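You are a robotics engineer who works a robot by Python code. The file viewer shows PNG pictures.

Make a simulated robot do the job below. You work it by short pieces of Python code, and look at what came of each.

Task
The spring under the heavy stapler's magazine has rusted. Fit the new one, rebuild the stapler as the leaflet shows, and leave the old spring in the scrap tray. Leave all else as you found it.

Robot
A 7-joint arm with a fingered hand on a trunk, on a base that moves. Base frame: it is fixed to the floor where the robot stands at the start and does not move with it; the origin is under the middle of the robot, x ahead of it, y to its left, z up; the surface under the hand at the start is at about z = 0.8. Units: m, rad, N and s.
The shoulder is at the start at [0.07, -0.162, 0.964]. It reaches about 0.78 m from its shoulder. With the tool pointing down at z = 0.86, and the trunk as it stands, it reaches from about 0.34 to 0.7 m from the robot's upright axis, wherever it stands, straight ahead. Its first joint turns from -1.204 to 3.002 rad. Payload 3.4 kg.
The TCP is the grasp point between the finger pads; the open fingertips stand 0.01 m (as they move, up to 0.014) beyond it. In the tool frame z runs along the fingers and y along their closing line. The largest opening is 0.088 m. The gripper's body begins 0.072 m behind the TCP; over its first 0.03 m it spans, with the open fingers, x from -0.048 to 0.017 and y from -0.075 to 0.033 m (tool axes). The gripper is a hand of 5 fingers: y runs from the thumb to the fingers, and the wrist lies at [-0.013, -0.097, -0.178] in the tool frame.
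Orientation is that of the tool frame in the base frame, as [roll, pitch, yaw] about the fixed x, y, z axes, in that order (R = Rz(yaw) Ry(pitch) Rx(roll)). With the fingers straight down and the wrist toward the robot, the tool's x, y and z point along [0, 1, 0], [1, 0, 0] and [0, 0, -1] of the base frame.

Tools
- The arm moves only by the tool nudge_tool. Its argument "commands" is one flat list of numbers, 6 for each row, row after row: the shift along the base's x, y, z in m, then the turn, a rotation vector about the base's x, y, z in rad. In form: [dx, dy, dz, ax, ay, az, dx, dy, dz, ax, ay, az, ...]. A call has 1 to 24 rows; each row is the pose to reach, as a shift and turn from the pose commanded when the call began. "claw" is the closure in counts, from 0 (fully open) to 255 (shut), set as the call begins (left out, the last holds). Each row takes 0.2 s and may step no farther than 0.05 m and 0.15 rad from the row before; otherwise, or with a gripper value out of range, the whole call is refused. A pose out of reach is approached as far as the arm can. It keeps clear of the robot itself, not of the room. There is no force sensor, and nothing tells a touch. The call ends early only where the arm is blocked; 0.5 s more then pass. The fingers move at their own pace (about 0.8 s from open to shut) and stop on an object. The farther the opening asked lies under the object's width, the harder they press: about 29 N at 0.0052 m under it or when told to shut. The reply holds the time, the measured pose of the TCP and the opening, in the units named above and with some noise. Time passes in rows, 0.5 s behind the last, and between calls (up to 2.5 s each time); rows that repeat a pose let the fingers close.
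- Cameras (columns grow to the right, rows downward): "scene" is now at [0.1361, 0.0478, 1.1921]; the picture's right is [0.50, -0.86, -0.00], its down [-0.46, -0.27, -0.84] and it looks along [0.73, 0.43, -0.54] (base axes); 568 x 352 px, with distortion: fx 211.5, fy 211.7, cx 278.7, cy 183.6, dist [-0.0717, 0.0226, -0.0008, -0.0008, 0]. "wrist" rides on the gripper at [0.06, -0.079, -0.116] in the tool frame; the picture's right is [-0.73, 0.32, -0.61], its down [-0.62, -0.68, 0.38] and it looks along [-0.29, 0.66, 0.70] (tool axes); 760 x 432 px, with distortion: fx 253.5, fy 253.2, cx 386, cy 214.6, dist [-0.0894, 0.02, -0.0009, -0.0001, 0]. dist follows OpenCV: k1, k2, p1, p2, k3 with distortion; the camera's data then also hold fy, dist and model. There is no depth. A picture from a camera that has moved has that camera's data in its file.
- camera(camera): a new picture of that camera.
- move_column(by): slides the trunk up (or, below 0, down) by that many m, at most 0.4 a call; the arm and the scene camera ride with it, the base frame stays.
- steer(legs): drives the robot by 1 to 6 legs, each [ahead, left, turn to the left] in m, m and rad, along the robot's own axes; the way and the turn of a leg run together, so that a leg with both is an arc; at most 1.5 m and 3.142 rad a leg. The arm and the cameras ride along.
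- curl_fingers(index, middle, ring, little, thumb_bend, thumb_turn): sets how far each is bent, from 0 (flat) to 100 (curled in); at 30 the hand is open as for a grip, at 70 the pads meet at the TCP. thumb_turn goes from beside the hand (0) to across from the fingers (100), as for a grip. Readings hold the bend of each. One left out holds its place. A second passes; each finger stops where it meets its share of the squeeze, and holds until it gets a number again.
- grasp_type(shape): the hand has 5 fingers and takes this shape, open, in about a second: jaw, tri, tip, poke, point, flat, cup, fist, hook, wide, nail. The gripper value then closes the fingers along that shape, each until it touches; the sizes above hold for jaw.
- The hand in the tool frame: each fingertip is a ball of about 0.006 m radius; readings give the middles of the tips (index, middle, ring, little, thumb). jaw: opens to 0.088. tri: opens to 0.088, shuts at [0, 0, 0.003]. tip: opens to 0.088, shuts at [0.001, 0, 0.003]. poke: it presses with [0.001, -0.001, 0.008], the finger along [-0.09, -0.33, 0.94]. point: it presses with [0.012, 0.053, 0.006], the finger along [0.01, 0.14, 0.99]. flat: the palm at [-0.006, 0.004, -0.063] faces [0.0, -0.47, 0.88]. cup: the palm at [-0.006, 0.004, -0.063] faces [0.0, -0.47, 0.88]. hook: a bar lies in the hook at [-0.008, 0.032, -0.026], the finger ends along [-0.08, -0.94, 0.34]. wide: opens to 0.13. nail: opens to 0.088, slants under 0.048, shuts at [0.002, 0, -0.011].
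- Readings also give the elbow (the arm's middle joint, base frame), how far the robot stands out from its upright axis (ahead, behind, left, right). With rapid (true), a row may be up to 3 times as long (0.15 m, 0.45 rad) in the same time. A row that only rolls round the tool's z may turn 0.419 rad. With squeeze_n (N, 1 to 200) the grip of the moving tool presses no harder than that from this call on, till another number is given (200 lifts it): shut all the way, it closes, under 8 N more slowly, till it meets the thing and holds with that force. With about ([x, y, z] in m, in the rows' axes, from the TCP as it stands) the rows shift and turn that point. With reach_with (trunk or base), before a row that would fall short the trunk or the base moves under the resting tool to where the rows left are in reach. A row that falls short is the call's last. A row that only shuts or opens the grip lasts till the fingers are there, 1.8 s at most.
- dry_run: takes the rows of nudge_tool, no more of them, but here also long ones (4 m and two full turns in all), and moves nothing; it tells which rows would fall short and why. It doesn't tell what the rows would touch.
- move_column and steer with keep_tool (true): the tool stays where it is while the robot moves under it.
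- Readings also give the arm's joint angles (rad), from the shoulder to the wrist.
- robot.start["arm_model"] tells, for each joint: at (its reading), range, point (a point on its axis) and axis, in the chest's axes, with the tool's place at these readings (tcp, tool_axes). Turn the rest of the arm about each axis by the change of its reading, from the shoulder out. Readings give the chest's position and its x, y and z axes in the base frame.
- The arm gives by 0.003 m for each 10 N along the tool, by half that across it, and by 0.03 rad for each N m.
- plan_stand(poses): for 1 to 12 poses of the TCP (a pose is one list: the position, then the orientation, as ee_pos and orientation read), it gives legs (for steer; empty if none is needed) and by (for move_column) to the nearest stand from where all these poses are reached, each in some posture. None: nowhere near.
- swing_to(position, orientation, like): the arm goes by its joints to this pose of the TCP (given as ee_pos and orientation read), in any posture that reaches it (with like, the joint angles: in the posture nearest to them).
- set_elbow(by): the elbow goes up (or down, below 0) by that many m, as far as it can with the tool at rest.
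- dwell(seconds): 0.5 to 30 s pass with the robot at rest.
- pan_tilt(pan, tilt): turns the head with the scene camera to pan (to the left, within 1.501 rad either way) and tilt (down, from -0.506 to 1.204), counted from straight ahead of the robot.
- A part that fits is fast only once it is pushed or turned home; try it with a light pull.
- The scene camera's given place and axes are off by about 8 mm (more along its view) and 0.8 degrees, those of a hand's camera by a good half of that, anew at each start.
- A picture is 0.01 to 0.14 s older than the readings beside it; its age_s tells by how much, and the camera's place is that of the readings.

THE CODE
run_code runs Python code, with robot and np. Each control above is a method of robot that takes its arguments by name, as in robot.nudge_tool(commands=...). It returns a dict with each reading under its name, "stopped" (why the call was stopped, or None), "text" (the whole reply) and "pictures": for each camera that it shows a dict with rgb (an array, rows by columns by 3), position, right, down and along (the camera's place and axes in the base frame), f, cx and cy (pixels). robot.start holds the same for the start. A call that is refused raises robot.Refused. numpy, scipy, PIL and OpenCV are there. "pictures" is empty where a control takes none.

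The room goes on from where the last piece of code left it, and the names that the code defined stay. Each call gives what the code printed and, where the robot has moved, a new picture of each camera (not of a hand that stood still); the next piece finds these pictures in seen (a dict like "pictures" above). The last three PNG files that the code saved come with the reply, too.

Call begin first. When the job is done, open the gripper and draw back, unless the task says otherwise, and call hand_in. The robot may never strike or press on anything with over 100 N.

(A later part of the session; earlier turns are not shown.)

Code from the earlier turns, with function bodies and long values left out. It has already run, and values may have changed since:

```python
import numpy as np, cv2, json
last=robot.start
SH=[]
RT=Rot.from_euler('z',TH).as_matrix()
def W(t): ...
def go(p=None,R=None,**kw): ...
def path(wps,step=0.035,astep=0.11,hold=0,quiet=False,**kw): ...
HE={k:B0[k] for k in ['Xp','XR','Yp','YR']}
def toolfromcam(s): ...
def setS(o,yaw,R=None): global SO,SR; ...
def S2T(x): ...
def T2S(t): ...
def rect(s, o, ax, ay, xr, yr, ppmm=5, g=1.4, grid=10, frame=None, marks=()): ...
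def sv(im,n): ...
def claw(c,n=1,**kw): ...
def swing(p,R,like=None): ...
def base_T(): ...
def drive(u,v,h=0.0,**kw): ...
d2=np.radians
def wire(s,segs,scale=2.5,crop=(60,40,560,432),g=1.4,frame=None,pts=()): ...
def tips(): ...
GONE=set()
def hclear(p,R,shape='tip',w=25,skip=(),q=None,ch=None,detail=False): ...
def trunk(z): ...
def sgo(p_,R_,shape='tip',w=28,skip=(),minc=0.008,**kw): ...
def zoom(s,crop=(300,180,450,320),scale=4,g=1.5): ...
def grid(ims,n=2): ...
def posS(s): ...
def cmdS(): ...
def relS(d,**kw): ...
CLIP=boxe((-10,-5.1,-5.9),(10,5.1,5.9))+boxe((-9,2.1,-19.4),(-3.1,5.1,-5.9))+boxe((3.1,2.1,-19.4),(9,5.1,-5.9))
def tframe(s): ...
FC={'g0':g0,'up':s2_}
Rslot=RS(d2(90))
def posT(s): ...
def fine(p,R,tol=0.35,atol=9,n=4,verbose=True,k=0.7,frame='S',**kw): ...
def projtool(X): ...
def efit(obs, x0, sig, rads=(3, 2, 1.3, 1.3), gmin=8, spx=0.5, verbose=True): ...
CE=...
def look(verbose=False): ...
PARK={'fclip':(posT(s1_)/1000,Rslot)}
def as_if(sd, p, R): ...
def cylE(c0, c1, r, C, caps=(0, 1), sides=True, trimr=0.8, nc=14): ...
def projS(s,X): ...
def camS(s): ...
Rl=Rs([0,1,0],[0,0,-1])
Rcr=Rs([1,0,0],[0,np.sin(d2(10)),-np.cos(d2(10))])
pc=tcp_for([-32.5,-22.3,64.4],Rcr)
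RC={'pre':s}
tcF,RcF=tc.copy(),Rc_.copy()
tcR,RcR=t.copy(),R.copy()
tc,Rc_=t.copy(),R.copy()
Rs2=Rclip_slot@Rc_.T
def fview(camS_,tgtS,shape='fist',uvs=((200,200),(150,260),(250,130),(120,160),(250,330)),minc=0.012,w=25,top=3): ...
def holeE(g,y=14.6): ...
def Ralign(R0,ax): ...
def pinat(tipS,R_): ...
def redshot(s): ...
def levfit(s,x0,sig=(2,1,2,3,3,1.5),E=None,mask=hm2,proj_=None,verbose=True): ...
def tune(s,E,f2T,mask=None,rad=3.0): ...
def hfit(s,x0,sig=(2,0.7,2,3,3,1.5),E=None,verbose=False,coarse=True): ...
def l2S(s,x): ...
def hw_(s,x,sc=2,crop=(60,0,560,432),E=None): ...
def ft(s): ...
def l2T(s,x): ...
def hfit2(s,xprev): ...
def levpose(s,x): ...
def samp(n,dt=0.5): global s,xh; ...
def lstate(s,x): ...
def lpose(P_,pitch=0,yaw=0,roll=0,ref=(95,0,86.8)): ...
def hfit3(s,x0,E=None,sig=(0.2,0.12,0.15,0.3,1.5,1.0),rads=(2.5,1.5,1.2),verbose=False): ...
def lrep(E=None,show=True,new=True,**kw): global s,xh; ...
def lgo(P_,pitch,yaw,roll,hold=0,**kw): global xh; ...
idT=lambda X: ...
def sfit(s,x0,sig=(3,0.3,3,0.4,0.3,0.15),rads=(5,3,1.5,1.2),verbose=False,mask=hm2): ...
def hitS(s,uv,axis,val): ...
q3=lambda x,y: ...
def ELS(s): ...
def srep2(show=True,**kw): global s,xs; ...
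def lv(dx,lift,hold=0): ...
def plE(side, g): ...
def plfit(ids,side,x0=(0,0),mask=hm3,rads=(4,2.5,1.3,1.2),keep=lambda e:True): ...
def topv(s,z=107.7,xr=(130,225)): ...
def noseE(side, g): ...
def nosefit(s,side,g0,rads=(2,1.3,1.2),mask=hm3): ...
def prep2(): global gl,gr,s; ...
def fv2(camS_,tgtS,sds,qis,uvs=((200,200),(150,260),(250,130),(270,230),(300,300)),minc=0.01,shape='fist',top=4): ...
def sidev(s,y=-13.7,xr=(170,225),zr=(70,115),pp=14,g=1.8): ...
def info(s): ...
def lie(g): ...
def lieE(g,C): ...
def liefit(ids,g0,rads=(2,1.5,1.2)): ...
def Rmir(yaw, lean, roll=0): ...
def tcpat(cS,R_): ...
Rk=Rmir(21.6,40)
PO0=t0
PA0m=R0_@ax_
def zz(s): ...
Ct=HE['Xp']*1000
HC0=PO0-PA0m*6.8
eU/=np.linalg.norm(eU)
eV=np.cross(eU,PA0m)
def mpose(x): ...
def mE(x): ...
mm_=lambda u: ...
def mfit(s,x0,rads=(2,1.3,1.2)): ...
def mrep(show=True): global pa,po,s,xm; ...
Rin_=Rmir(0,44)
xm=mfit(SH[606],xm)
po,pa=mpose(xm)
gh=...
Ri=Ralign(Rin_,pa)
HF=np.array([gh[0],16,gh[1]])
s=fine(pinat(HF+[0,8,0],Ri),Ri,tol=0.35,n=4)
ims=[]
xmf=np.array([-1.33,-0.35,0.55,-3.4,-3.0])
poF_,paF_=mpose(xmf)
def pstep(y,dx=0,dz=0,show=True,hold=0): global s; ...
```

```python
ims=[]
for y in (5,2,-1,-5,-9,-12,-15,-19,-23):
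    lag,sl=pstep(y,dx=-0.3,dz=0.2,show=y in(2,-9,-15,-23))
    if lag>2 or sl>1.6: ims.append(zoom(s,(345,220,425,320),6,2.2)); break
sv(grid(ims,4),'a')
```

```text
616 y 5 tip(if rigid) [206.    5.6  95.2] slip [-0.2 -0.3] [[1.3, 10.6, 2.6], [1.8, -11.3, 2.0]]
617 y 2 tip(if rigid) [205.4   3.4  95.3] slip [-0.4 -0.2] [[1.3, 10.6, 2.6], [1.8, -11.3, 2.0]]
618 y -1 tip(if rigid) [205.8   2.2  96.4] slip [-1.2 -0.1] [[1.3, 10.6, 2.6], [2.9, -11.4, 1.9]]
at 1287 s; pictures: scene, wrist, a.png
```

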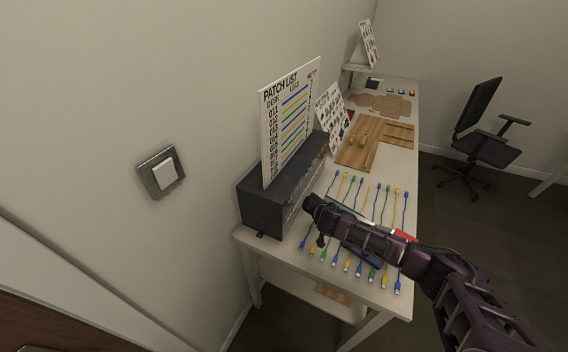

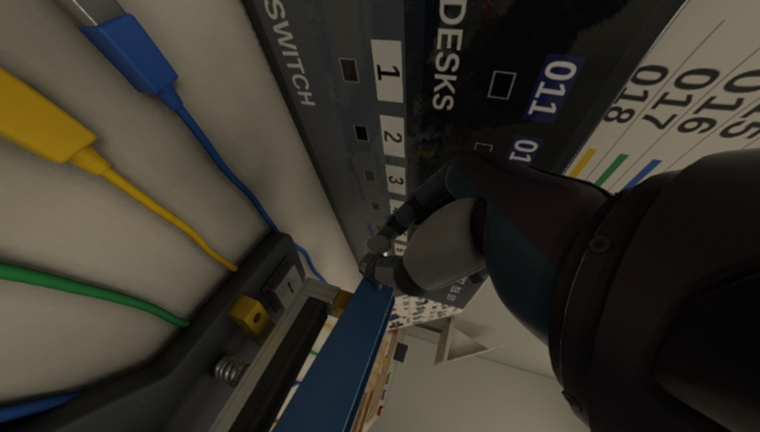

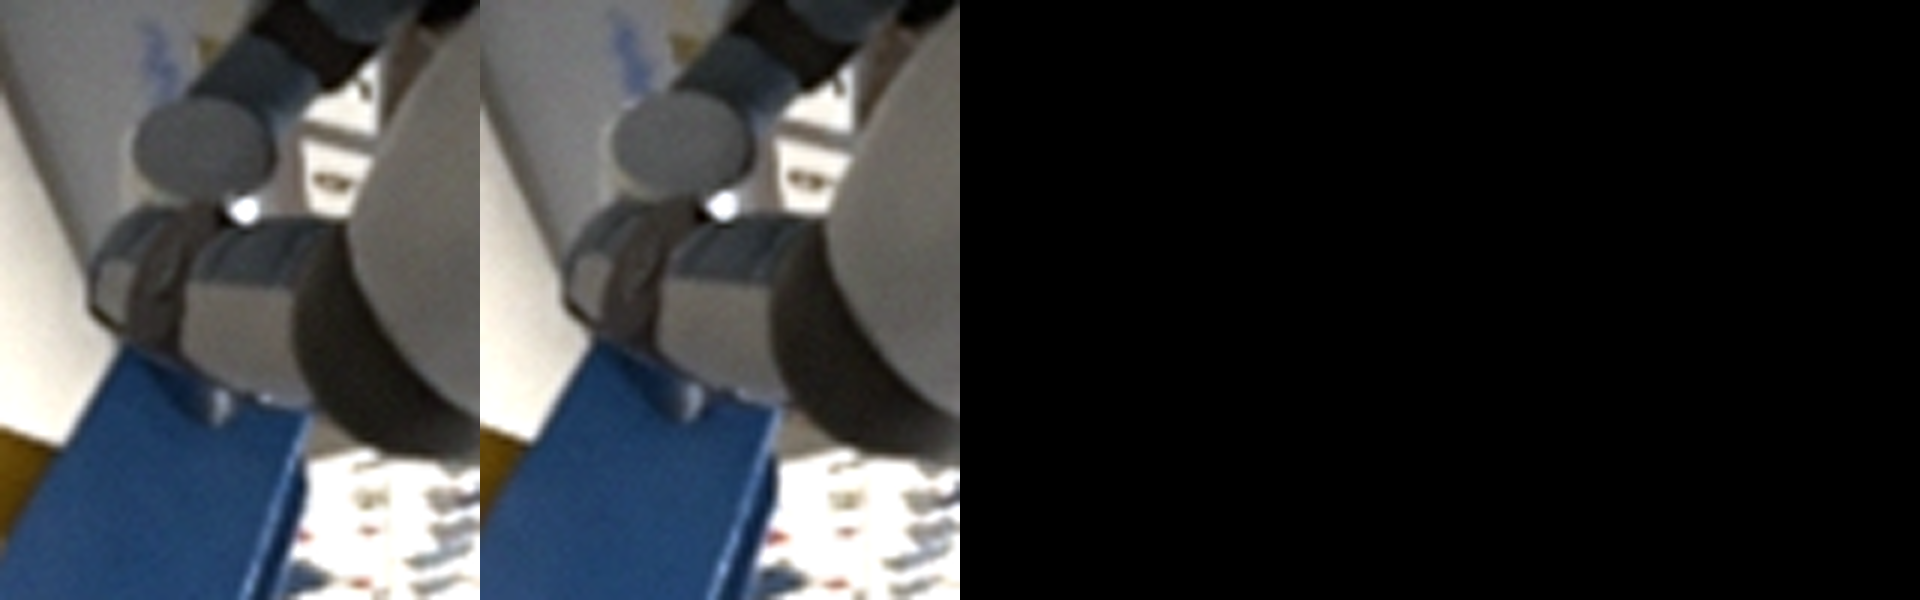

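```python
ims=[]
pstep(4.0,dx=-0.3,dz=0.2,show=False)
done=False
for r_ in (1.5,2.8):
    for a in (90,45,0,-45,-90,-135,180,135):
        dx,dz=r_*np.cos(d2(a)),r_*np.sin(d2(a)); print((round(dx,1),round(dz,1)),end=' ')
        lag,sl=pstep(1.0,dx=dx,dz=dz,show=False)
        if 1.0+lag+sl<2.1: done=True; break
    if done: break
print(done); sv(zoom(s,(345,220,425,320),6,2.2),'a')
```

```text
619 y 4.0 tip(if rigid) [204.7   4.   95.7] slip [-0.6 -0.3] [[1.3, 10.6, 2.6], [2.9, -11.4, 1.9]]
(np.float64(0.0), np.float64(1.5)) 620 y 1.0 tip(if rigid) [205.1   2.7  95.8] slip [-0.8 -0.2] [[1.3, 10.6, 2.6], [2.9, -11.4, 1.9]]
(np.float64(1.1), np.float64(1.1)) 621 y 1.0 tip(if rigid) [206.2   0.9  95.9] slip [ 0.1 -0.3] [[1.3, 10.6, 2.6], [2.0, -10.8, 2.0]]
True
at 1288 s; pictures: scene, wrist, a.png
```

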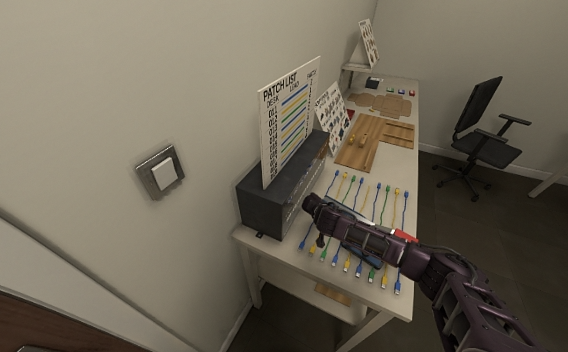

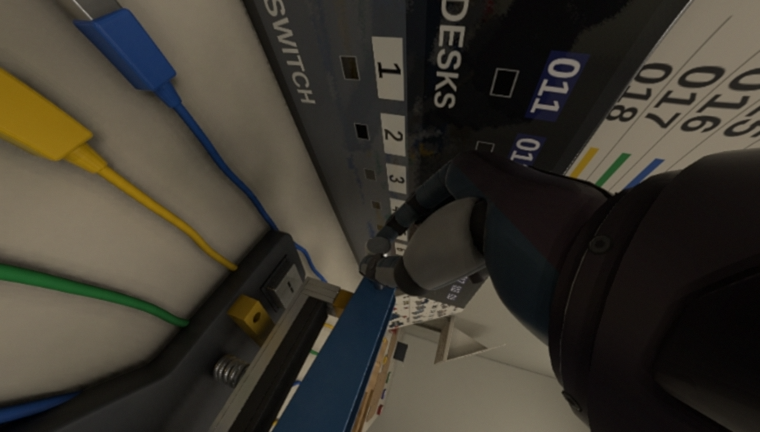

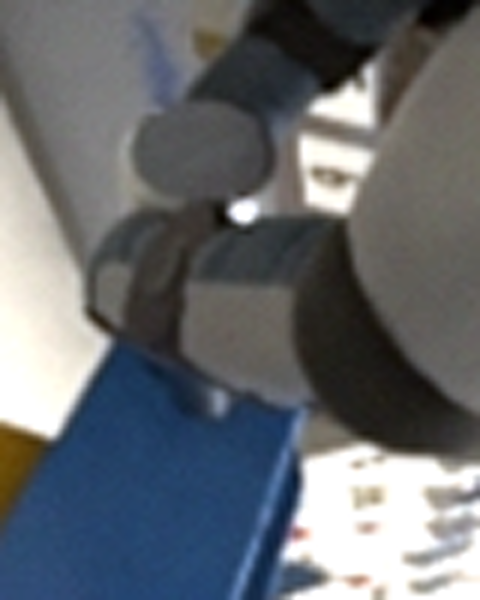

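```python
ims=[]
def wiggle(y0,base=(0,0),rs=(1.2,2.4),order=(180,-135,-90,-45,0,45,90,135)):
    for r_ in rs:
        for a in order:
            dx,dz=base[0]+r_*np.cos(d2(a)),base[1]+r_*np.sin(d2(a)); print('  w',round(float(dx),1),round(float(dz),1),end=' ')
            lag,sl=pstep(y0-2.2,dx=dx,dz=dz,show=False)
            if lag+sl<1.0: return (dx,dz)
    return None
off=(0.5,0.6)
for y in (-1.5,-4,-7,-10,-12.5,-15,-18):
    lag,sl=pstep(y,*off,show=False)
    if lag+sl>1.7:
        y0=y+lag+sl; print('caught at',y0); o2=wiggle(y0,base=(0.3,0.3))
        if o2 is None: break
sv(zoom(s,(345,220,425,320),6,2.2),'a')
```

```text
622 y -1.5 tip(if rigid) [206.4  -0.5  95. ] slip [-0.2 -0.4] [[1.3, 10.6, 2.6], [2.0, -10.8, 2.0]]
623 y -4 tip(if rigid) [206.6  -1.1  95.9] slip [-0.7 -0.4] [[1.3, 10.6, 2.6], [3.4, -10.9, 2.0]]
caught at -0.45903904366739834
  w -0.9 0.3 624 y -2.6590390436673985 tip(if rigid) [205.   -0.7  95.7] slip [-0.6 -0.1] [[1.3, 10.6, 2.6], [1.4, -10.9, 3.2]]
  w -0.5 -0.5 625 y -2.6590390436673985 tip(if rigid) [205.5  -0.8  95.6] slip [-0.6 -0.1] [[1.3, 10.6, 2.6], [1.4, -10.9, 3.2]]
  w 0.3 -0.9 626 y -2.6590390436673985 tip(if rigid) [206.1  -0.6  94. ] slip [-0.4 -0.2] [[1.3, 10.6, 2.6], [1.4, -10.9, 3.2]]
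  w 1.1 -0.5 627 y -2.6590390436673985 tip(if rigid) [206.   -0.6  94. ] slip [-0.5 -0.1] [[1.3, 10.6, 2.6], [1.4, -10.9, 3.2]]
  w 1.5 0.3 628 y -2.6590390436673985 tip(if rigid) [206.4  -0.8  94.6] slip [-0.5 -0.2] [[1.3, 10.6, 2.6], [1.4, -10.9, 3.2]]
  w 1.1 1.1 629 y -2.6590390436673985 tip(if rigid) [206.   -0.7  95.9] slip [-0.5 -0.1] [[1.3, 10.6, 2.6], [1.4, -10.9, 3.2]]
  w 0.3 1.5 630 y -2.6590390436673985 tip(if rigid) [206.   -0.7  96.1] slip [-0.5 -0.1] [[1.3, 10.6, 2.6], [1.4, -10.9, 3.2]]
  w -0.5 1.1 631 y -2.6590390436673985 tip(if rigid) [205.4  -0.8  95.7] slip [-0.6 -0.1] [[1.3, 10.6, 2.6], [1.4, -10.9, 3.2]]
  w -2.1 0.3 632 y -2.6590390436673985 tip(if rigid) [203.5  -2.3  95.2] slip [0.1 0.3] [[1.3, 10.6, 2.6], [1.1, -10.7, 2.0]]
633 y -7 tip(if rigid) [206.4  -6.7  95. ] slip [0.3 0.2] [[1.3, 10.6, 2.6], [2.0, -11.3, 1.6]]
634 y -10 tip(if rigid) [207.   -8.2  95.4] slip [-0.  -0.4] [[1.3, 10.6, 2.6], [2.0, -11.3, 1.6]]
caught at -8.127468179836681
  w -0.9 0.3 635 y -10.327468179836682 tip(if rigid) [205.2  -9.7  95.2] slip [0.2 0.1] [[1.3, 10.6, 2.6], [2.0, -11.3, 1.6]]
636 y -12.5 tip(if rigid) [205.7 -12.6  95.6] slip [0.2 0. ] [[1.3, 10.6, 2.6], [2.0, -11.3, 1.6]]
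637 y -15 tip(if rigid) [206.  -14.5  95.7] slip [ 0.1 -0.2] [[1.3, 10.6, 2.6], [2.0, -11.3, 1.6]]
638 y -18 tip(if rigid) [205.9 -17.3  96.6] slip [-0.1 -0.2] [[1.3, 10.6, 2.6], [2.0, -11.3, 1.6]]
at 1299 s; pictures: scene, wrist, a.png
```

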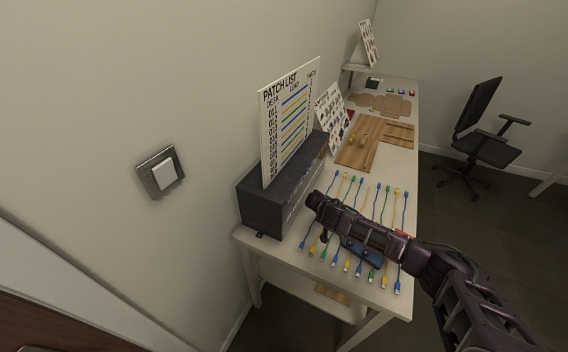

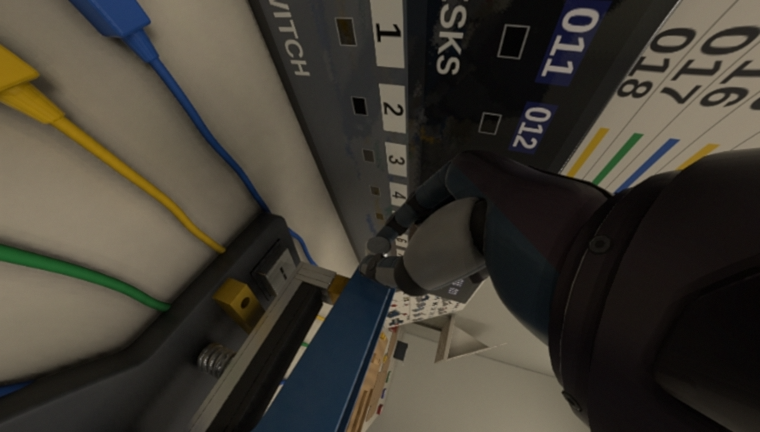

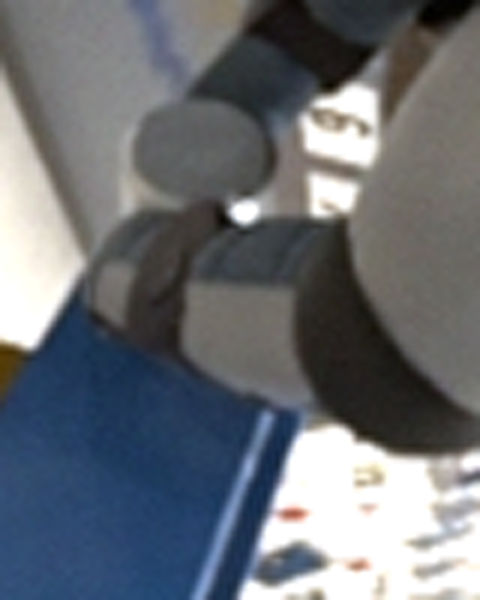

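```python
off=(-0.7,0.0)
for y in (-21,-24,-26.5):
    lag,sl=pstep(y,*off,show=False)
    if lag+sl>1.7:
        y0=y+lag+sl; print('caught at',y0); o2=wiggle(y0,base=(-0.4,0.2),order=(0,45,90,135,180,-135,-90,-45))
        if o2 is None: break
sv(zoom(s,(345,220,425,320),6,2.2),'a')
```

```text
639 y -21 tip(if rigid) [205.4 -20.9  95.2] slip [ 0.1 -0.1] [[1.3, 10.6, 2.6], [2.0, -11.3, 1.6]]
640 y -24 tip(if rigid) [205.5 -24.2  95.4] slip [0.2 0. ] [[1.3, 10.6, 2.6], [2.0, -11.3, 1.6]]
641 y -26.5 tip(if rigid) [205.3 -26.   95.5] slip [0.1 0.1] [[1.3, 10.6, 2.6], [2.0, -11.3, 1.6]]
at 1301 s; pictures: scene, wrist, a.png
```

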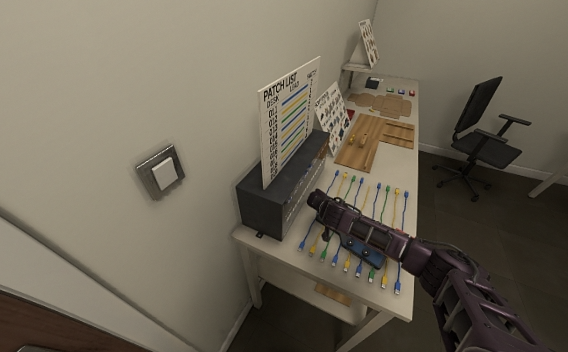

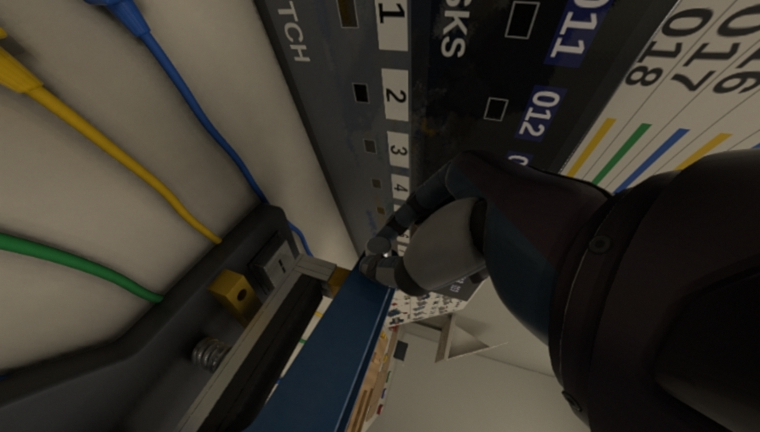

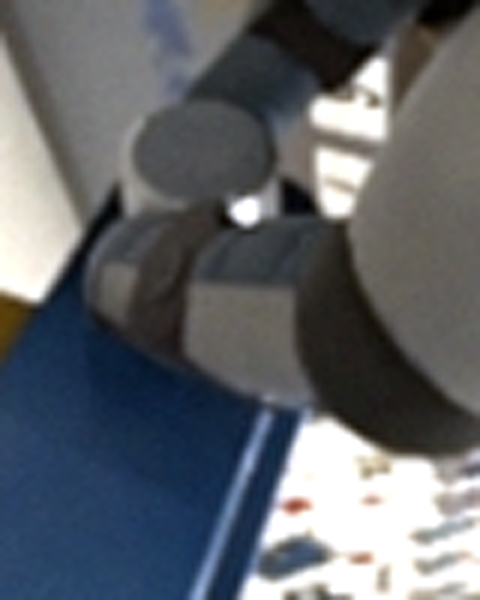

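```python
pstep(-28,*off,show=False); pstep(-29.3,*off,show=False,hold=1); pstep(-27.8,*off,show=False)
claw(195,3); claw(170,3); tips(); relS([0,20,12]); GONE.discard('fpin')
sgo(S2T([195,40,150]),Rmir(0,30),'tip',28)
o=fview([195,0,235],[205,0,105],shape='tip',w=28,uvs=((250,250),(300,320),(200,200)),top=3)
```

```text
642 y -28 tip(if rigid) [205.4 -26.5  95.7] slip [-0.1 -0.1] [[1.3, 10.6, 2.6], [2.0, -11.3, 1.6]]
643 y -29.3 tip(if rigid) [205.2 -26.7  95.7] slip [-0.3 -0.1] [[1.3, 10.6, 2.6], [2.0, -11.3, 1.6]]
644 y -27.8 tip(if rigid) [204.8 -26.2  95.1] slip [0.  0.3] [[1.3, 10.6, 2.6], [2.0, -11.3, 1.6]]
w 0.0302 tips [[0.0, 20.0, 2.9], [-7.4, -3.8, -39.8], [-21.4, -5.7, -46.4], [-31.1, -5.0, -52.0], [1.4, -24.1, 2.5]]
at T [0.7623 0.2299 0.9099] err mm(T) [-0.6 -0.8  0.1] ang [-0.001 -0.001  0.   ] w 0.031 q [0.92, 0.621, -1.293, 1.571, 0.122, -0.85, 0.12]
at T [0.7544 0.2289 0.9503] err mm(T) [ 0.9 -0.5  0.3] ang [ 0.    -0.005 -0.001] w 0.0303 q [1.08, 0.681, -1.255, 1.56, 0.684, -0.899, -0.019]
at 1307 s; pictures: scene, wrist
```

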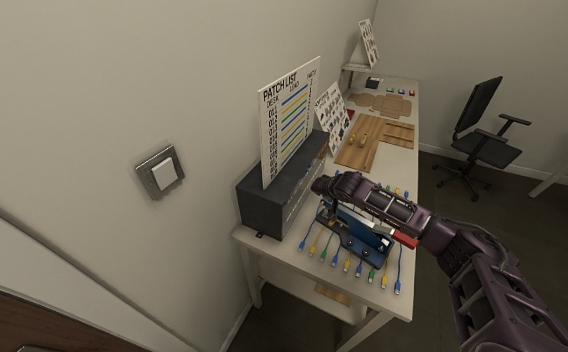

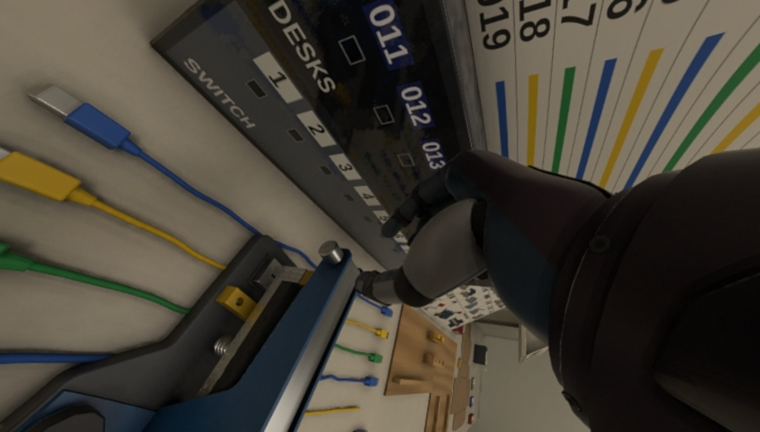

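```python
sgo(S2T([150,110,270]),Rmir(0,30),'tip',28)
drive(0.07,0.89,base_T()[2]); drive(0.07,0.89,0.0); trunk(1.25)
SDN=(0.125,0.15,0.3); p_,R_=as_if(SDN,S2T([100,0,250]),Rl); print(p_)
swing(p_,R_,like=[1.55,0.8,-1.65,1.6,1.7,-0.85,-0.25])
drive(0.075,0.15,0.0); drive(0.125,0.15,0.3)
sgo(S2T([150,60,200]),Rl,'tip',30); sgo(S2T([215,80,140]),Rl,'tip',30,hold=1)
ims=[]; gl,gr=np.array([15.9,16.1]),np.array([-14.4,-13.8]); prep2(); print(camS(s)); c5=s
sv(grid([topv(c5,z=95.5,xr=(150,225)),topv(SH[22],z=95.5,xr=(150,225)),topv(SH[85],z=95.5,xr=(150,225))],3),'a')
```

```text
at T [0.7287 0.3074 1.0692] err mm(T) [ 0.8 -1.1 -0.8] ang [-0.003 -0.004 -0.001] w 0.0303 q [1.264, 0.836, -1.21, 2.054, 0.806, -1.271, 0.173]
base [ 0.072  0.884 -1.107] stopped None tcp [0.1934 0.3443 1.0713]
base [0.066 0.893 0.007] stopped None tcp [0.6073 0.7618 1.07  ]
chest 1.2479 tcp [0.6069 0.7625 1.0826] None
[0.5887 0.803  1.05  ]
swung [0.5898 0.8018 1.0499] [ 1.0852 -1.1733 -0.1   ] [1.529, 0.822, -1.592, 1.747, 1.607, -0.883, -0.115] elbow [0.3699 0.5213 1.2408]
base [0.077 0.145 0.001] stopped None tcp [0.5919 0.0534 1.0498]
base [0.118 0.146 0.293] stopped None tcp [0.6439 0.2125 1.0501]
at T [0.7149 0.2617 0.9999] err mm(T) [-0.3  1.5 -0.1] ang [ 0.001  0.001 -0.002] w 0.0303 q [1.405, 0.545, -1.539, 1.243, 1.7, -0.869, -0.415]
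at T [0.7849 0.2637 0.9403] err mm(T) [1.8 0.8 0.3] ang [ 0.001  0.001 -0.004] w 0.0303 q [1.312, 0.12, -1.34, 0.241, 1.906, -1.016, -1.126]
645 L [15.6 15.2] R [-14.8 -14.6] tcp [215.8  80.9 141.2] [[0.0, 20.0, 2.9], [0.2, -21.3, 2.1]]
[157.0253  -4.6884 259.3579]
at 1328 s; pictures: scene, wrist, a.png
```

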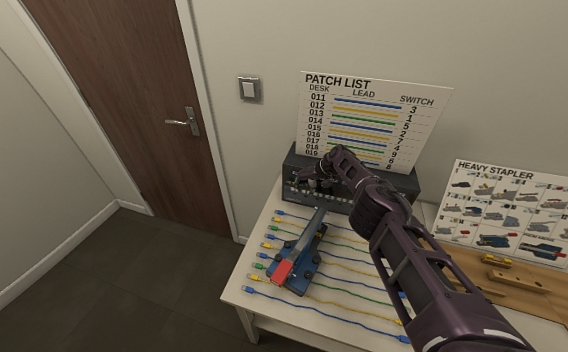

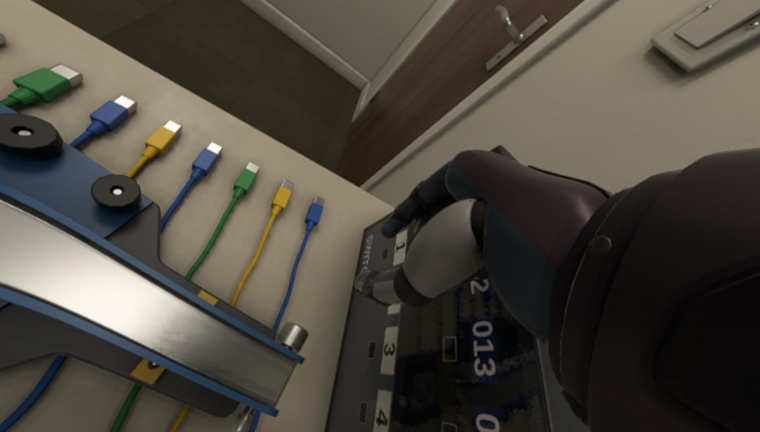

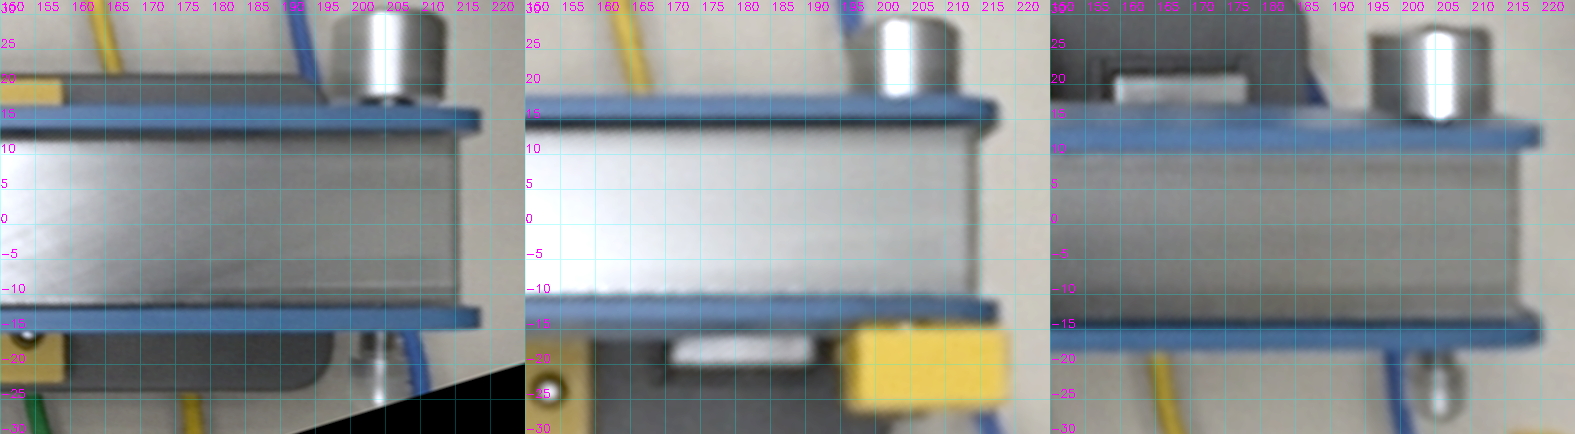

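```python
claw(50,4); tips(); ti=np.array(last['fingertips'])[0]*1000
def idx(yS): return S2T([204.6,yS+6,95.7])-Rl@ti/1000   # inner face of the index tip at yS
print(hclear(idx(35),Rl,'tip',70,detail=True))
sgo(idx(35)+[0,0,0.04],Rl,'tip',70); s=fine(idx(35)+[0,0,0.02],Rl,tol=0.7,n=2); s=fine(idx(35),Rl,tol=0.6,n=3)
def headv(s): return rect(s,np.array([0,0,103.]),np.array([1.,0,0]),np.array([0,1.,0]),(175,225),(-32,45),7,grid=5,g=1.9)
ims=[zoom(s,(340,190,440,330),4,2.0)]
for y in (30,28,26,24.5):
    go(idx(y),Rl,quiet=True,hold=1); s=look(); print(y,T2S(tframe(s)(np.array(last['fingertips'])[0]*1000)).round(1)-[0,6,0]); ims.append(zoom(s,(340,190,440,330),4,2.0))
go(idx(35),Rl,quiet=True); relS([0,0,40],quiet=True)
sgo(S2T([215,72,140]),Rl,'tip',70,hold=1); prep2(); c6=s
sv(grid(ims[:5],5),'a'); sv(grid([topv(c5,z=95.5,xr=(150,225)),topv(c6,z=95.5,xr=(150,225))],2),'b')
```

```text
w 0.071 tips [[-0.3, 40.8, 3.3], [-7.7, -2.4, -38.7], [-21.4, -5.7, -46.4], [-31.1, -5.0, -52.0], [0.3, -42.5, 3.1]]
{'fpin': np.float64(8.2), 'plL': np.float64(9.9), 'lever': np.float64(13.8), 'plR': np.float64(14.1)}
at T [0.7527 0.1889 0.939 ] err mm(T) [ 0.4  0.5 -0. ] ang [ 0.002 -0.002 -0.004] w 0.071 q [1.257, 0.586, -1.454, 1.002, 1.836, -0.876, -0.803]
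 fine 646 n 16 errS [1.19 0.29 0.01] [ 1.   1.6 -3. ]
 fine 647 n 12 errS [1.27 0.24 0.02] [ 1.2  1.4 -2.4]
 fine 648 n 16 errS [ 0.64  0.28 -0.25] [ 0.6  0.3 -2.2]
 fine 649 n 12 errS [ 0.68  0.55 -0.15] [ 0.7  0.6 -2. ]
 fine 650 n 16 errS [-0.24  0.1   0.62] [ 1.2  1.4 -2.4]
30 [204.7  29.4  95.6]
28 [205.4  27.6  95.3]
26 [205.4  27.   96.1]
24.5 [204.7  25.   95.2]
at T [0.7796 0.2535 0.9419] err mm(T) [-1.4 -1.6  1.9] ang [ 0.003  0.002 -0.002] w 0.0715 q [1.295, 0.251, -1.391, 0.497, 1.885, -0.967, -0.99]
655 L [15.5 15.2] R [-14.8 -14.7] tcp [214.4  70.3 141.3] [[0.0, 40.8, 3.3], [0.3, -42.5, 3.1]]
at 1340 s; pictures: scene, wrist, a.png, b.png
```

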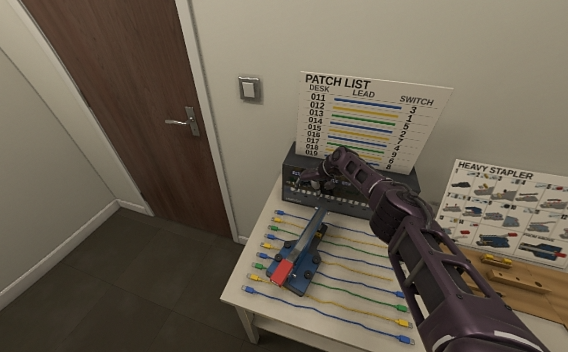

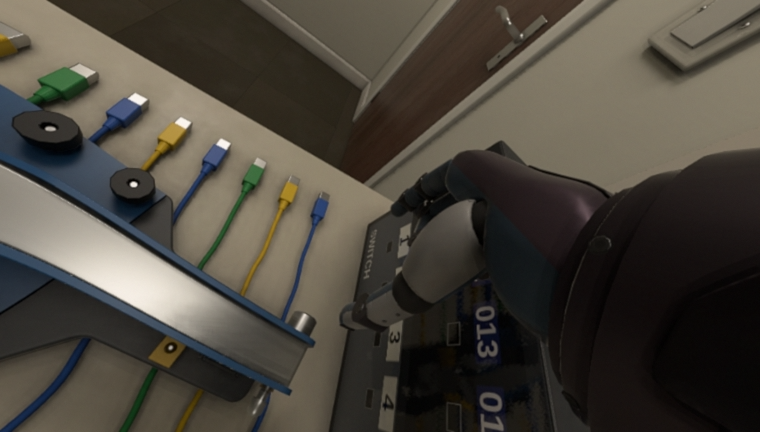

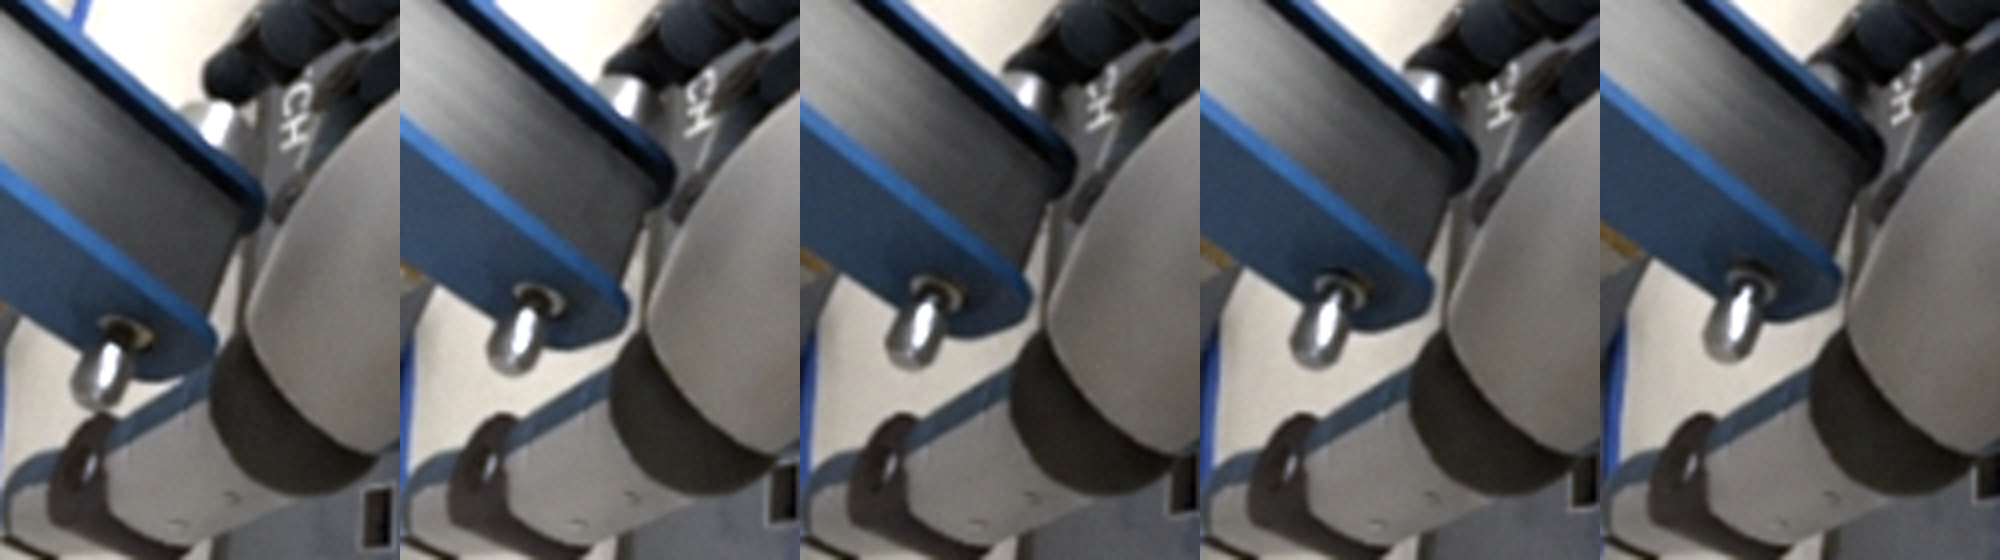

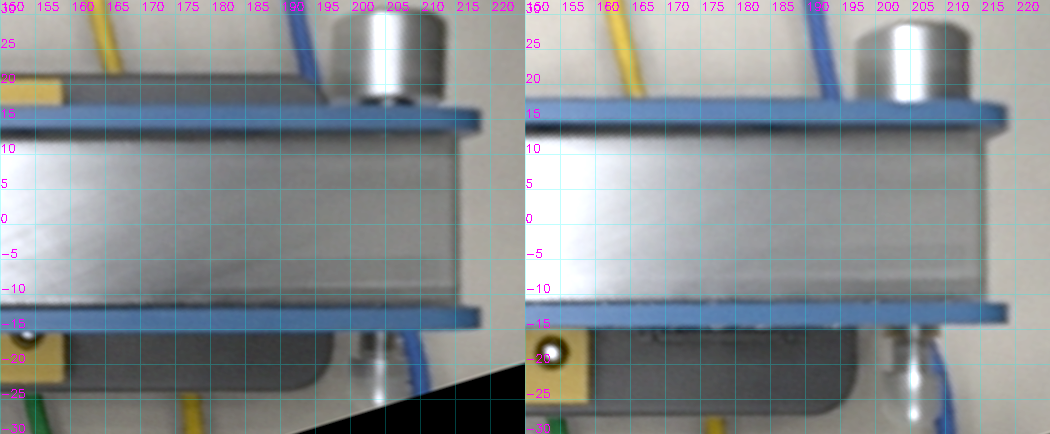

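```python
print(CLIP); print(np.round(CE,1).tolist()); print(tcF,RcF.round(3),tcR,RcR.round(3),tc,Rc_.round(3))
for D in (FC,RC):
    for k,v in D.items():
        try: print(k,end=' '); info(v)
        except Exception as e: print(type(v))
print({k:v for k,v in PARK.items() if 'clip' in k}); print(Rslot.round(2),Rs2.round(2),Rcr.round(3),pc)
```

```text
[[(-10, -5.1, -5.9), (10, -5.1, -5.9), (10, 5.1, -5.9), (-10, 5.1, -5.9), (-10, -5.1, -5.9)], [(-10, -5.1, 5.9), (10, -5.1, 5.9), (10, 5.1, 5.9), (-10, 5.1, 5.9), (-10, -5.1, 5.9)], [(-10, -5.1, -5.9), (-10, -5.1, 5.9)], [(-10, 5.1, -5.9), (-10, 5.1, 5.9)], [(10, -5.1, -5.9), (10, -5.1, 5.9)], [(10, 5.1, -5.9), (10, 5.1, 5.9)], [(-9, 2.1, -19.4), (-3.1, 2.1, -19.4), (-3.1, 5.1, -19.4), (-9, 5.1, -19.4), (-9, 2.1, -19.4)], [(-9, 2.1, -5.9), (-3.1, 2.1, -5.9), (-3.1, 5.1, -5.9), (-9, 5.1, -5.9), (-9, 2.1, -5.9)], [(-9, 2.1, -19.4), (-9, 2.1, -5.9)], [(-9, 5.1, -19.4), (-9, 5.1, -5.9)], [(-3.1, 2.1, -19.4), (-3.1, 2.1, -5.9)], [(-3.1, 5.1, -19.4), (-3.1, 5.1, -5.9)], [(3.1, 2.1, -19.4), (9, 2.1, -19.4), (9, 5.1, -19.4), (3.1, 5.1, -19.4), (3.1, 2.1, -19.4)], [(3.1, 2.1, -5.9), (9, 2.1, -5.9), (9, 5.1, -5.9), (3.1, 5.1, -5.9), (3.1, 2.1, -5.9)], [(3.1, 2.1, -19.4), (3.1, 2.1, -5.9)], [(3.1, 5.1, -19.4), (3.1, 5.1, -5.9)], [(9, 2.1, -19.4), (9, 2.1, -5.9)], [(9, 5.1, -19.4), (9, 5.1, -5.9)]]
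[[[10.0, 4.2, 5.9], [10.0, -4.2, 5.9]], [[9.1, -5.1, 5.9], [-1.1, -5.1, 5.9]], [[10.0, 5.1, 5.0], [10.0, 5.1, -5.0]], [[9.1, 5.1, 5.9], [-7.1, 5.1, 5.9]], [[9.0, 5.1, -7.9], [9.0, 5.1, -18.5]], [[8.1, 5.1, -19.4], [4.0, 5.1, -19.4]], [[3.1, 2.1, -18.5], [3.1, 2.1, -10.9]], [[-3.1, 5.1, -7.9], [-3.1, 5.1, -18.5]], [[-4.0, 5.1, -19.4], [-8.1, 5.1, -19.4]], [[-9.0, 4.2, -19.4], [-9.0, 3.0, -19.4]], [[3.1, 4.2, -19.4], [3.1, 3.0, -19.4]], [[-9.0, 2.1, -18.5], [-9.0, 2.1, -13.9]], [[2.2, 5.1, -5.9], [-2.2, 5.1, -5.9]]]
[1.0563 0.3638 3.1403] [[ 0.001  1.     0.002]
 [ 1.    -0.001  0.   ]
 [ 0.     0.002 -1.   ]] [0.4718 0.0968 2.2624] [[-0.013  0.989  0.148]
 [ 1.     0.013 -0.004]
 [-0.006  0.148 -0.989]] [0.4718 0.0968 2.2624] [[-0.013  0.989  0.148]
 [ 1.     0.013 -0.004]
 [-0.006  0.148 -0.989]]
g0 80 base [0.116 0.304] -0.0 chest 1.2979 T [747.2 166.3 910.5] S [204.9 -22.6 110.5] q [ 1.29  0.43 -1.85  1.16  0.74 -0.89  1.46] z [ 0.  0. -1.] y [ 0.97 -0.26  0.  ]
up 85 base [0.116 0.304] -0.0 chest 1.2979 T [747.  166.  953.3] S [204.9 -22.9 153.3] q [ 1.36  0.48 -1.82  1.28  0.78 -0.98  1.43] z [ 0.  0. -1.] y [ 0.97 -0.26  0.  ]
pre 198 base [-0.001  0.304] 0.0 chest 1.2459 T [518.2 226.9 867.2] S [-31.9 -22.4  67.2] q [ 1.23  0.61 -1.86  1.8   0.44 -1.13  1.92] z [ 0.04  0.17 -0.98] y [ 0.97 -0.25 -0.  ]
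g0 199 base [-0.001  0.304] 0.0 chest 1.2453 T [518.1 227.2 867.3] S [-32.1 -22.2  67.3] q [ 1.23  0.61 -1.86  1.8   0.44 -1.13  1.92] z [ 0.04  0.17 -0.99] y [ 0.97 -0.25 -0.  ]
up 204 base [-0.001  0.304] 0.0 chest 1.2464 T [517.4 226.3 933.5] S [-32.5 -23.2 133.5] q [ 1.36  0.66 -1.8   1.94  0.58 -1.23  1.87] z [ 0.04  0.17 -0.98] y [ 0.97 -0.25 -0.  ]
slot_open 220 base [ 0.135 -0.515] 0.68 chest 1.1815 T [ 772.5 -446.4  837.1] S [ 386.  -608.4   37.1] q [ 1.23  0.92 -1.64  0.82  2.37 -1.04 -1.29] z [-0.15 -0.01 -0.99] y [-0.01  1.   -0.01]
{'fclip': (array([ 0.7741, -0.3963,  0.8373]), array([[-1.,  0.,  0.],
       [ 0.,  1.,  0.],
       [ 0.,  0., -1.]])), 'rclip': {'p': array([ 0.7722, -0.4465,  0.8373]), 'R': array([[-0.9891, -0.015 , -0.1464],
       [-0.0141,  0.9999, -0.0067],
       [ 0.1464, -0.0046, -0.9892]]), 'tc': array([0.4718, 0.0968, 2.2624]), 'Rc': array([[-0.0127,  0.9889,  0.1479],
       [ 0.9999,  0.0135, -0.0041],
       [-0.006 ,  0.1479, -0.989 ]]), 'shot': 219}}
[[-1.  0.  0.]
 [ 0.  1.  0.]
 [ 0.  0. -1.]] [[-0.99 -0.01 -0.15]
 [-0.01  1.   -0.01]
 [ 0.15 -0.   -0.99]] [[ 0.252  0.967  0.044]
 [ 0.952 -0.255  0.168]
 [ 0.174  0.    -0.985]] [0.5175 0.2267 0.8674]
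at 1340 s; pictures: none, as the robot has not moved
```

```python
for i in list(range(72,112))+list(range(191,225)):
    s_=SH[i]
    if s_['rgb'].shape[1]==760: print(i,posT(s_).round(1),posS(s_).round(1),(np.array(s_['fingertips'])[[0,4]]*1000).round(0).tolist())
```

```text
72 [749.2 168.  927.7] [206.4 -20.3 127.7] [[0.0, 22.0, 4.0], [-0.0, -23.0, 3.0]]
73 [746.8 167.1 927.8] [204.4 -21.8 127.8] [[0.0, 22.0, 4.0], [-0.0, -23.0, 3.0]]
74 [746.8 164.8 928.4] [205.  -24.1 128.4] [[0.0, 22.0, 4.0], [-0.0, -23.0, 3.0]]
75 [747.2 166.1 928. ] [205.  -22.7 128. ] [[0.0, 22.0, 4.0], [-0.0, -23.0, 3.0]]
76 [747.5 167.5 910.7] [204.9 -21.3 110.7] [[0.0, 22.0, 4.0], [-0.0, -23.0, 3.0]]
77 [747.6 166.2 910.9] [205.4 -22.5 110.9] [[0.0, 22.0, 4.0], [-0.0, -23.0, 3.0]]
78 [748.2 166.9 909.3] [205.8 -21.7 109.3] [[0.0, 22.0, 4.0], [-0.0, -23.0, 3.0]]
79 [747.1 166.1 910.6] [204.9 -22.8 110.6] [[0.0, 22.0, 4.0], [-0.0, -23.0, 3.0]]
80 [747.2 166.3 910.5] [204.9 -22.6 110.5] [[-0.0, 13.0, 3.0], [1.0, -13.0, 2.0]]
81 [747.2 165.5 912.3] [205.2 -23.3 112.3] [[-0.0, 13.0, 3.0], [0.0, -15.0, 3.0]]
82 [747.4 165.7 913.7] [205.3 -23.  113.7] [[-0.0, 13.0, 3.0], [0.0, -15.0, 3.0]]
83 [747.5 165.9 915.1] [205.3 -22.9 115.1] [[-0.0, 13.0, 3.0], [0.0, -15.0, 3.0]]
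84 [747.7 166.  928.7] [205.5 -22.7 128.7] [[-0.0, 13.0, 3.0], [0.0, -15.0, 3.0]]
85 [747.  166.  953.3] [204.9 -22.9 153.3] [[-0.0, 13.0, 3.0], [0.0, -15.0, 3.0]]
86 [ 772.  -403.9  874.1] [ 374.5 -567.5   74.1] [[0.0, 12.0, 3.0], [0.0, -13.0, 3.0]]
87 [ 774.6 -399.5  874.9] [ 375.9 -562.6   74.9] [[0.0, 12.0, 3.0], [0.0, -13.0, 3.0]]
88 [ 773.9 -399.2  874.7] [ 375.2 -562.4   74.7] [[0.0, 12.0, 3.0], [0.0, -13.0, 3.0]]
89 [ 774.7 -396.   850.8] [ 375.2 -559.2   50.8] [[0.0, 12.0, 3.0], [0.0, -13.0, 3.0]]
90 [ 773.5 -396.   850.9] [ 374.  -559.5   50.9] [[0.0, 12.0, 3.0], [0.0, -13.0, 3.0]]
91 [ 772.8 -396.7  850.1] [ 373.5 -560.3   50.1] [[0.0, 12.0, 3.0], [0.0, -13.0, 3.0]]
92 [ 774.5 -397.2  850.1] [ 375.3 -560.3   50.1] [[0.0, 12.0, 3.0], [0.0, -13.0, 3.0]]
93 [ 772.7 -396.8  850.8] [ 373.5 -560.5   50.8] [[0.0, 12.0, 3.0], [0.0, -13.0, 3.0]]
94 [ 773.2 -397.4  850. ] [ 374.1 -560.9   50. ] [[0.0, 12.0, 3.0], [0.0, -13.0, 3.0]]
95 [ 773.3 -396.8  848.8] [ 374.1 -560.3   48.8] [[0.0, 12.0, 3.0], [0.0, -13.0, 3.0]]
96 [ 772.9 -397.   848.4] [ 373.7 -560.6   48.4] [[0.0, 12.0, 3.0], [0.0, -13.0, 3.0]]
97 [ 772.3 -397.   852.4] [ 373.1 -560.7   52.4] [[0.0, 12.0, 3.0], [0.0, -13.0, 3.0]]
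98 [ 774.3 -397.1  901.3] [ 375.  -560.3  101.3] [[0.0, 12.0, 3.0], [0.0, -13.0, 3.0]]
99 [ 773.1 -398.   851.2] [ 374.1 -561.5   51.2] [[0.0, 12.0, 3.0], [0.0, -13.0, 3.0]]
100 [ 773.4 -397.6  850.3] [ 374.3 -561.    50.3] [[0.0, 12.0, 3.0], [0.0, -13.0, 3.0]]
101 [ 772.3 -396.4  851.3] [ 372.9 -560.2   51.3] [[0.0, 12.0, 3.0], [0.0, -13.0, 3.0]]
102 [ 772.6 -397.   850.4] [ 373.4 -560.6   50.4] [[0.0, 12.0, 3.0], [0.0, -13.0, 3.0]]
103 [ 773.  -396.8  849.1] [ 373.8 -560.4   49.1] [[0.0, 12.0, 3.0], [0.0, -13.0, 3.0]]
104 [ 773.5 -396.8  848.5] [ 374.3 -560.2   48.5] [[0.0, 12.0, 3.0], [0.0, -13.0, 3.0]]
105 [ 773.  -396.9  848.6] [ 373.7 -560.5   48.6] [[0.0, 12.0, 3.0], [0.0, -13.0, 3.0]]
107 [ 772.2 -396.4  850.4] [ 372.8 -560.2   50.4] [[0.0, 12.0, 3.0], [0.0, -13.0, 3.0]]
108 [ 773.4 -396.8  851.8] [ 374.1 -560.3   51.8] [[0.0, 12.0, 3.0], [0.0, -13.0, 3.0]]
109 [ 773.7 -396.3  850.7] [ 374.3 -559.7   50.7] [[0.0, 12.0, 3.0], [0.0, -13.0, 3.0]]
110 [ 773.  -396.7  849.7] [ 373.7 -560.3   49.7] [[0.0, 12.0, 3.0], [0.0, -13.0, 3.0]]
111 [ 773.3 -396.3  849.1] [ 373.9 -559.9   49.1] [[0.0, 12.0, 3.0], [0.0, -13.0, 3.0]]
191 [517.3 228.3 967.8] [-33.1 -21.3 167.8] [[0.0, 22.0, 3.0], [0.0, -23.0, 1.0]]
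192 [517.1 227.9 897.7] [-33.3 -21.7  97.7] [[0.0, 22.0, 3.0], [0.0, -23.0, 1.0]]
193 [517.9 227.2 897.3] [-32.3 -22.3  97.3] [[0.0, 22.0, 3.0], [0.0, -23.0, 1.0]]
194 [518.4 227.9 879.8] [-32.  -21.4  79.8] [[0.0, 22.0, 3.0], [0.0, -23.0, 1.0]]
195 [518.1 226.8 879.3] [-32.  -22.6  79.3] [[0.0, 22.0, 3.0], [0.0, -23.0, 1.0]]
196 [518.1 226.  867.4] [-31.8 -23.3  67.4] [[0.0, 22.0, 3.0], [0.0, -23.0, 1.0]]
197 [517.6 226.8 866.8] [-32.5 -22.7  66.8] [[0.0, 22.0, 3.0], [0.0, -23.0, 1.0]]
198 [518.2 226.9 867.2] [-31.9 -22.4  67.2] [[0.0, 22.0, 3.0], [0.0, -23.0, 1.0]]
199 [518.1 227.2 867.3] [-32.1 -22.2  67.3] [[1.0, 13.0, 3.0], [0.0, -12.0, 2.0]]
200 [518.2 226.3 870.5] [-31.8 -23.   70.5] [[0.0, 14.0, 3.0], [4.0, -14.0, 2.0]]
201 [517.7 222.2 873.3] [-31.2 -27.1  73.3] [[8.0, 12.0, 5.0], [0.0, -13.0, 2.0]]
202 [518.  226.8 880.4] [-32.1 -22.6  80.4] [[-0.0, 14.0, 3.0], [3.0, -13.0, 2.0]]
203 [518.1 226.6 891.9] [-31.9 -22.7  91.9] [[-0.0, 13.0, 3.0], [2.0, -13.0, 2.0]]
204 [517.4 226.3 933.5] [-32.5 -23.2 133.5] [[-0.0, 13.0, 3.0], [2.0, -13.0, 2.0]]
205 [ 613.4 -317.   965.1] [ 199.1 -524.   165.1] [[1.0, 13.0, 3.0], [0.0, -14.0, 3.0]]
206 [ 774.  -448.9  857.8] [ 388.  -610.5   57.8] [[1.0, 13.0, 3.0], [0.0, -14.0, 3.0]]
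207 [ 774.7 -447.2  855.8] [ 388.3 -608.6   55.8] [[1.0, 13.0, 3.0], [0.0, -14.0, 3.0]]
208 [ 773.8 -446.8  855.9] [ 387.2 -608.5   55.9] [[1.0, 13.0, 3.0], [0.0, -14.0, 3.0]]
209 [ 773.2 -446.4  850. ] [ 386.6 -608.3   50. ] [[1.0, 13.0, 3.0], [0.0, -14.0, 3.0]]
210 [ 773.1 -446.8  849.4] [ 386.6 -608.7   49.4] [[1.0, 13.0, 3.0], [0.0, -14.0, 3.0]]
211 [ 773.6 -446.2  849.4] [ 386.9 -608.    49.4] [[1.0, 13.0, 3.0], [0.0, -14.0, 3.0]]
212 [ 773.6 -446.2  849.4] [ 387.  -608.    49.4] [[1.0, 13.0, 3.0], [0.0, -14.0, 3.0]]
213 [ 774.5 -446.1  848.5] [ 387.7 -607.6   48.5] [[1.0, 13.0, 3.0], [0.0, -14.0, 3.0]]
214 [ 774.6 -446.1  848.1] [ 387.9 -607.7   48.1] [[1.0, 13.0, 3.0], [0.0, -14.0, 3.0]]
215 [ 772.3 -445.8  849.9] [ 385.6 -608.    49.9] [[1.0, 13.0, 3.0], [0.0, -14.0, 3.0]]
216 [ 772.4 -446.2  848. ] [ 385.8 -608.2   48. ] [[1.0, 13.0, 3.0], [0.0, -14.0, 3.0]]
217 [ 772.1 -446.2  845. ] [ 385.5 -608.4   45. ] [[1.0, 13.0, 3.0], [0.0, -14.0, 3.0]]
218 [ 772.5 -446.   839.9] [ 385.8 -608.1   39.9] [[1.0, 13.0, 3.0], [0.0, -14.0, 3.0]]
219 [ 772.6 -446.4  837.1] [ 386.  -608.4   37.1] [[1.0, 13.0, 3.0], [0.0, -14.0, 3.0]]
220 [ 772.5 -446.4  837.1] [ 386.  -608.4   37.1] [[0.0, 23.0, 3.0], [0.0, -23.0, 3.0]]
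221 [ 769.1 -446.8  866.7] [ 382.7 -609.7   66.7] [[0.0, 23.0, 3.0], [0.0, -23.0, 3.0]]
222 [ 717.9 -447.4  956.3] [ 333.4 -623.3  156.3] [[0.0, 23.0, 3.0], [0.0, -23.0, 3.0]]
223 [ 586.6 -339.7 1017.8] [ 178.9 -552.8  217.8] [[0.0, 23.0, 3.0], [0.0, -23.0, 3.0]]
224 [543.  320.7 912.7] [-31.9  74.6 112.7] [[0.0, 20.0, 3.0], [-0.0, -22.0, 2.0]]
at 1340 s; pictures: none, as the robot has not moved
```

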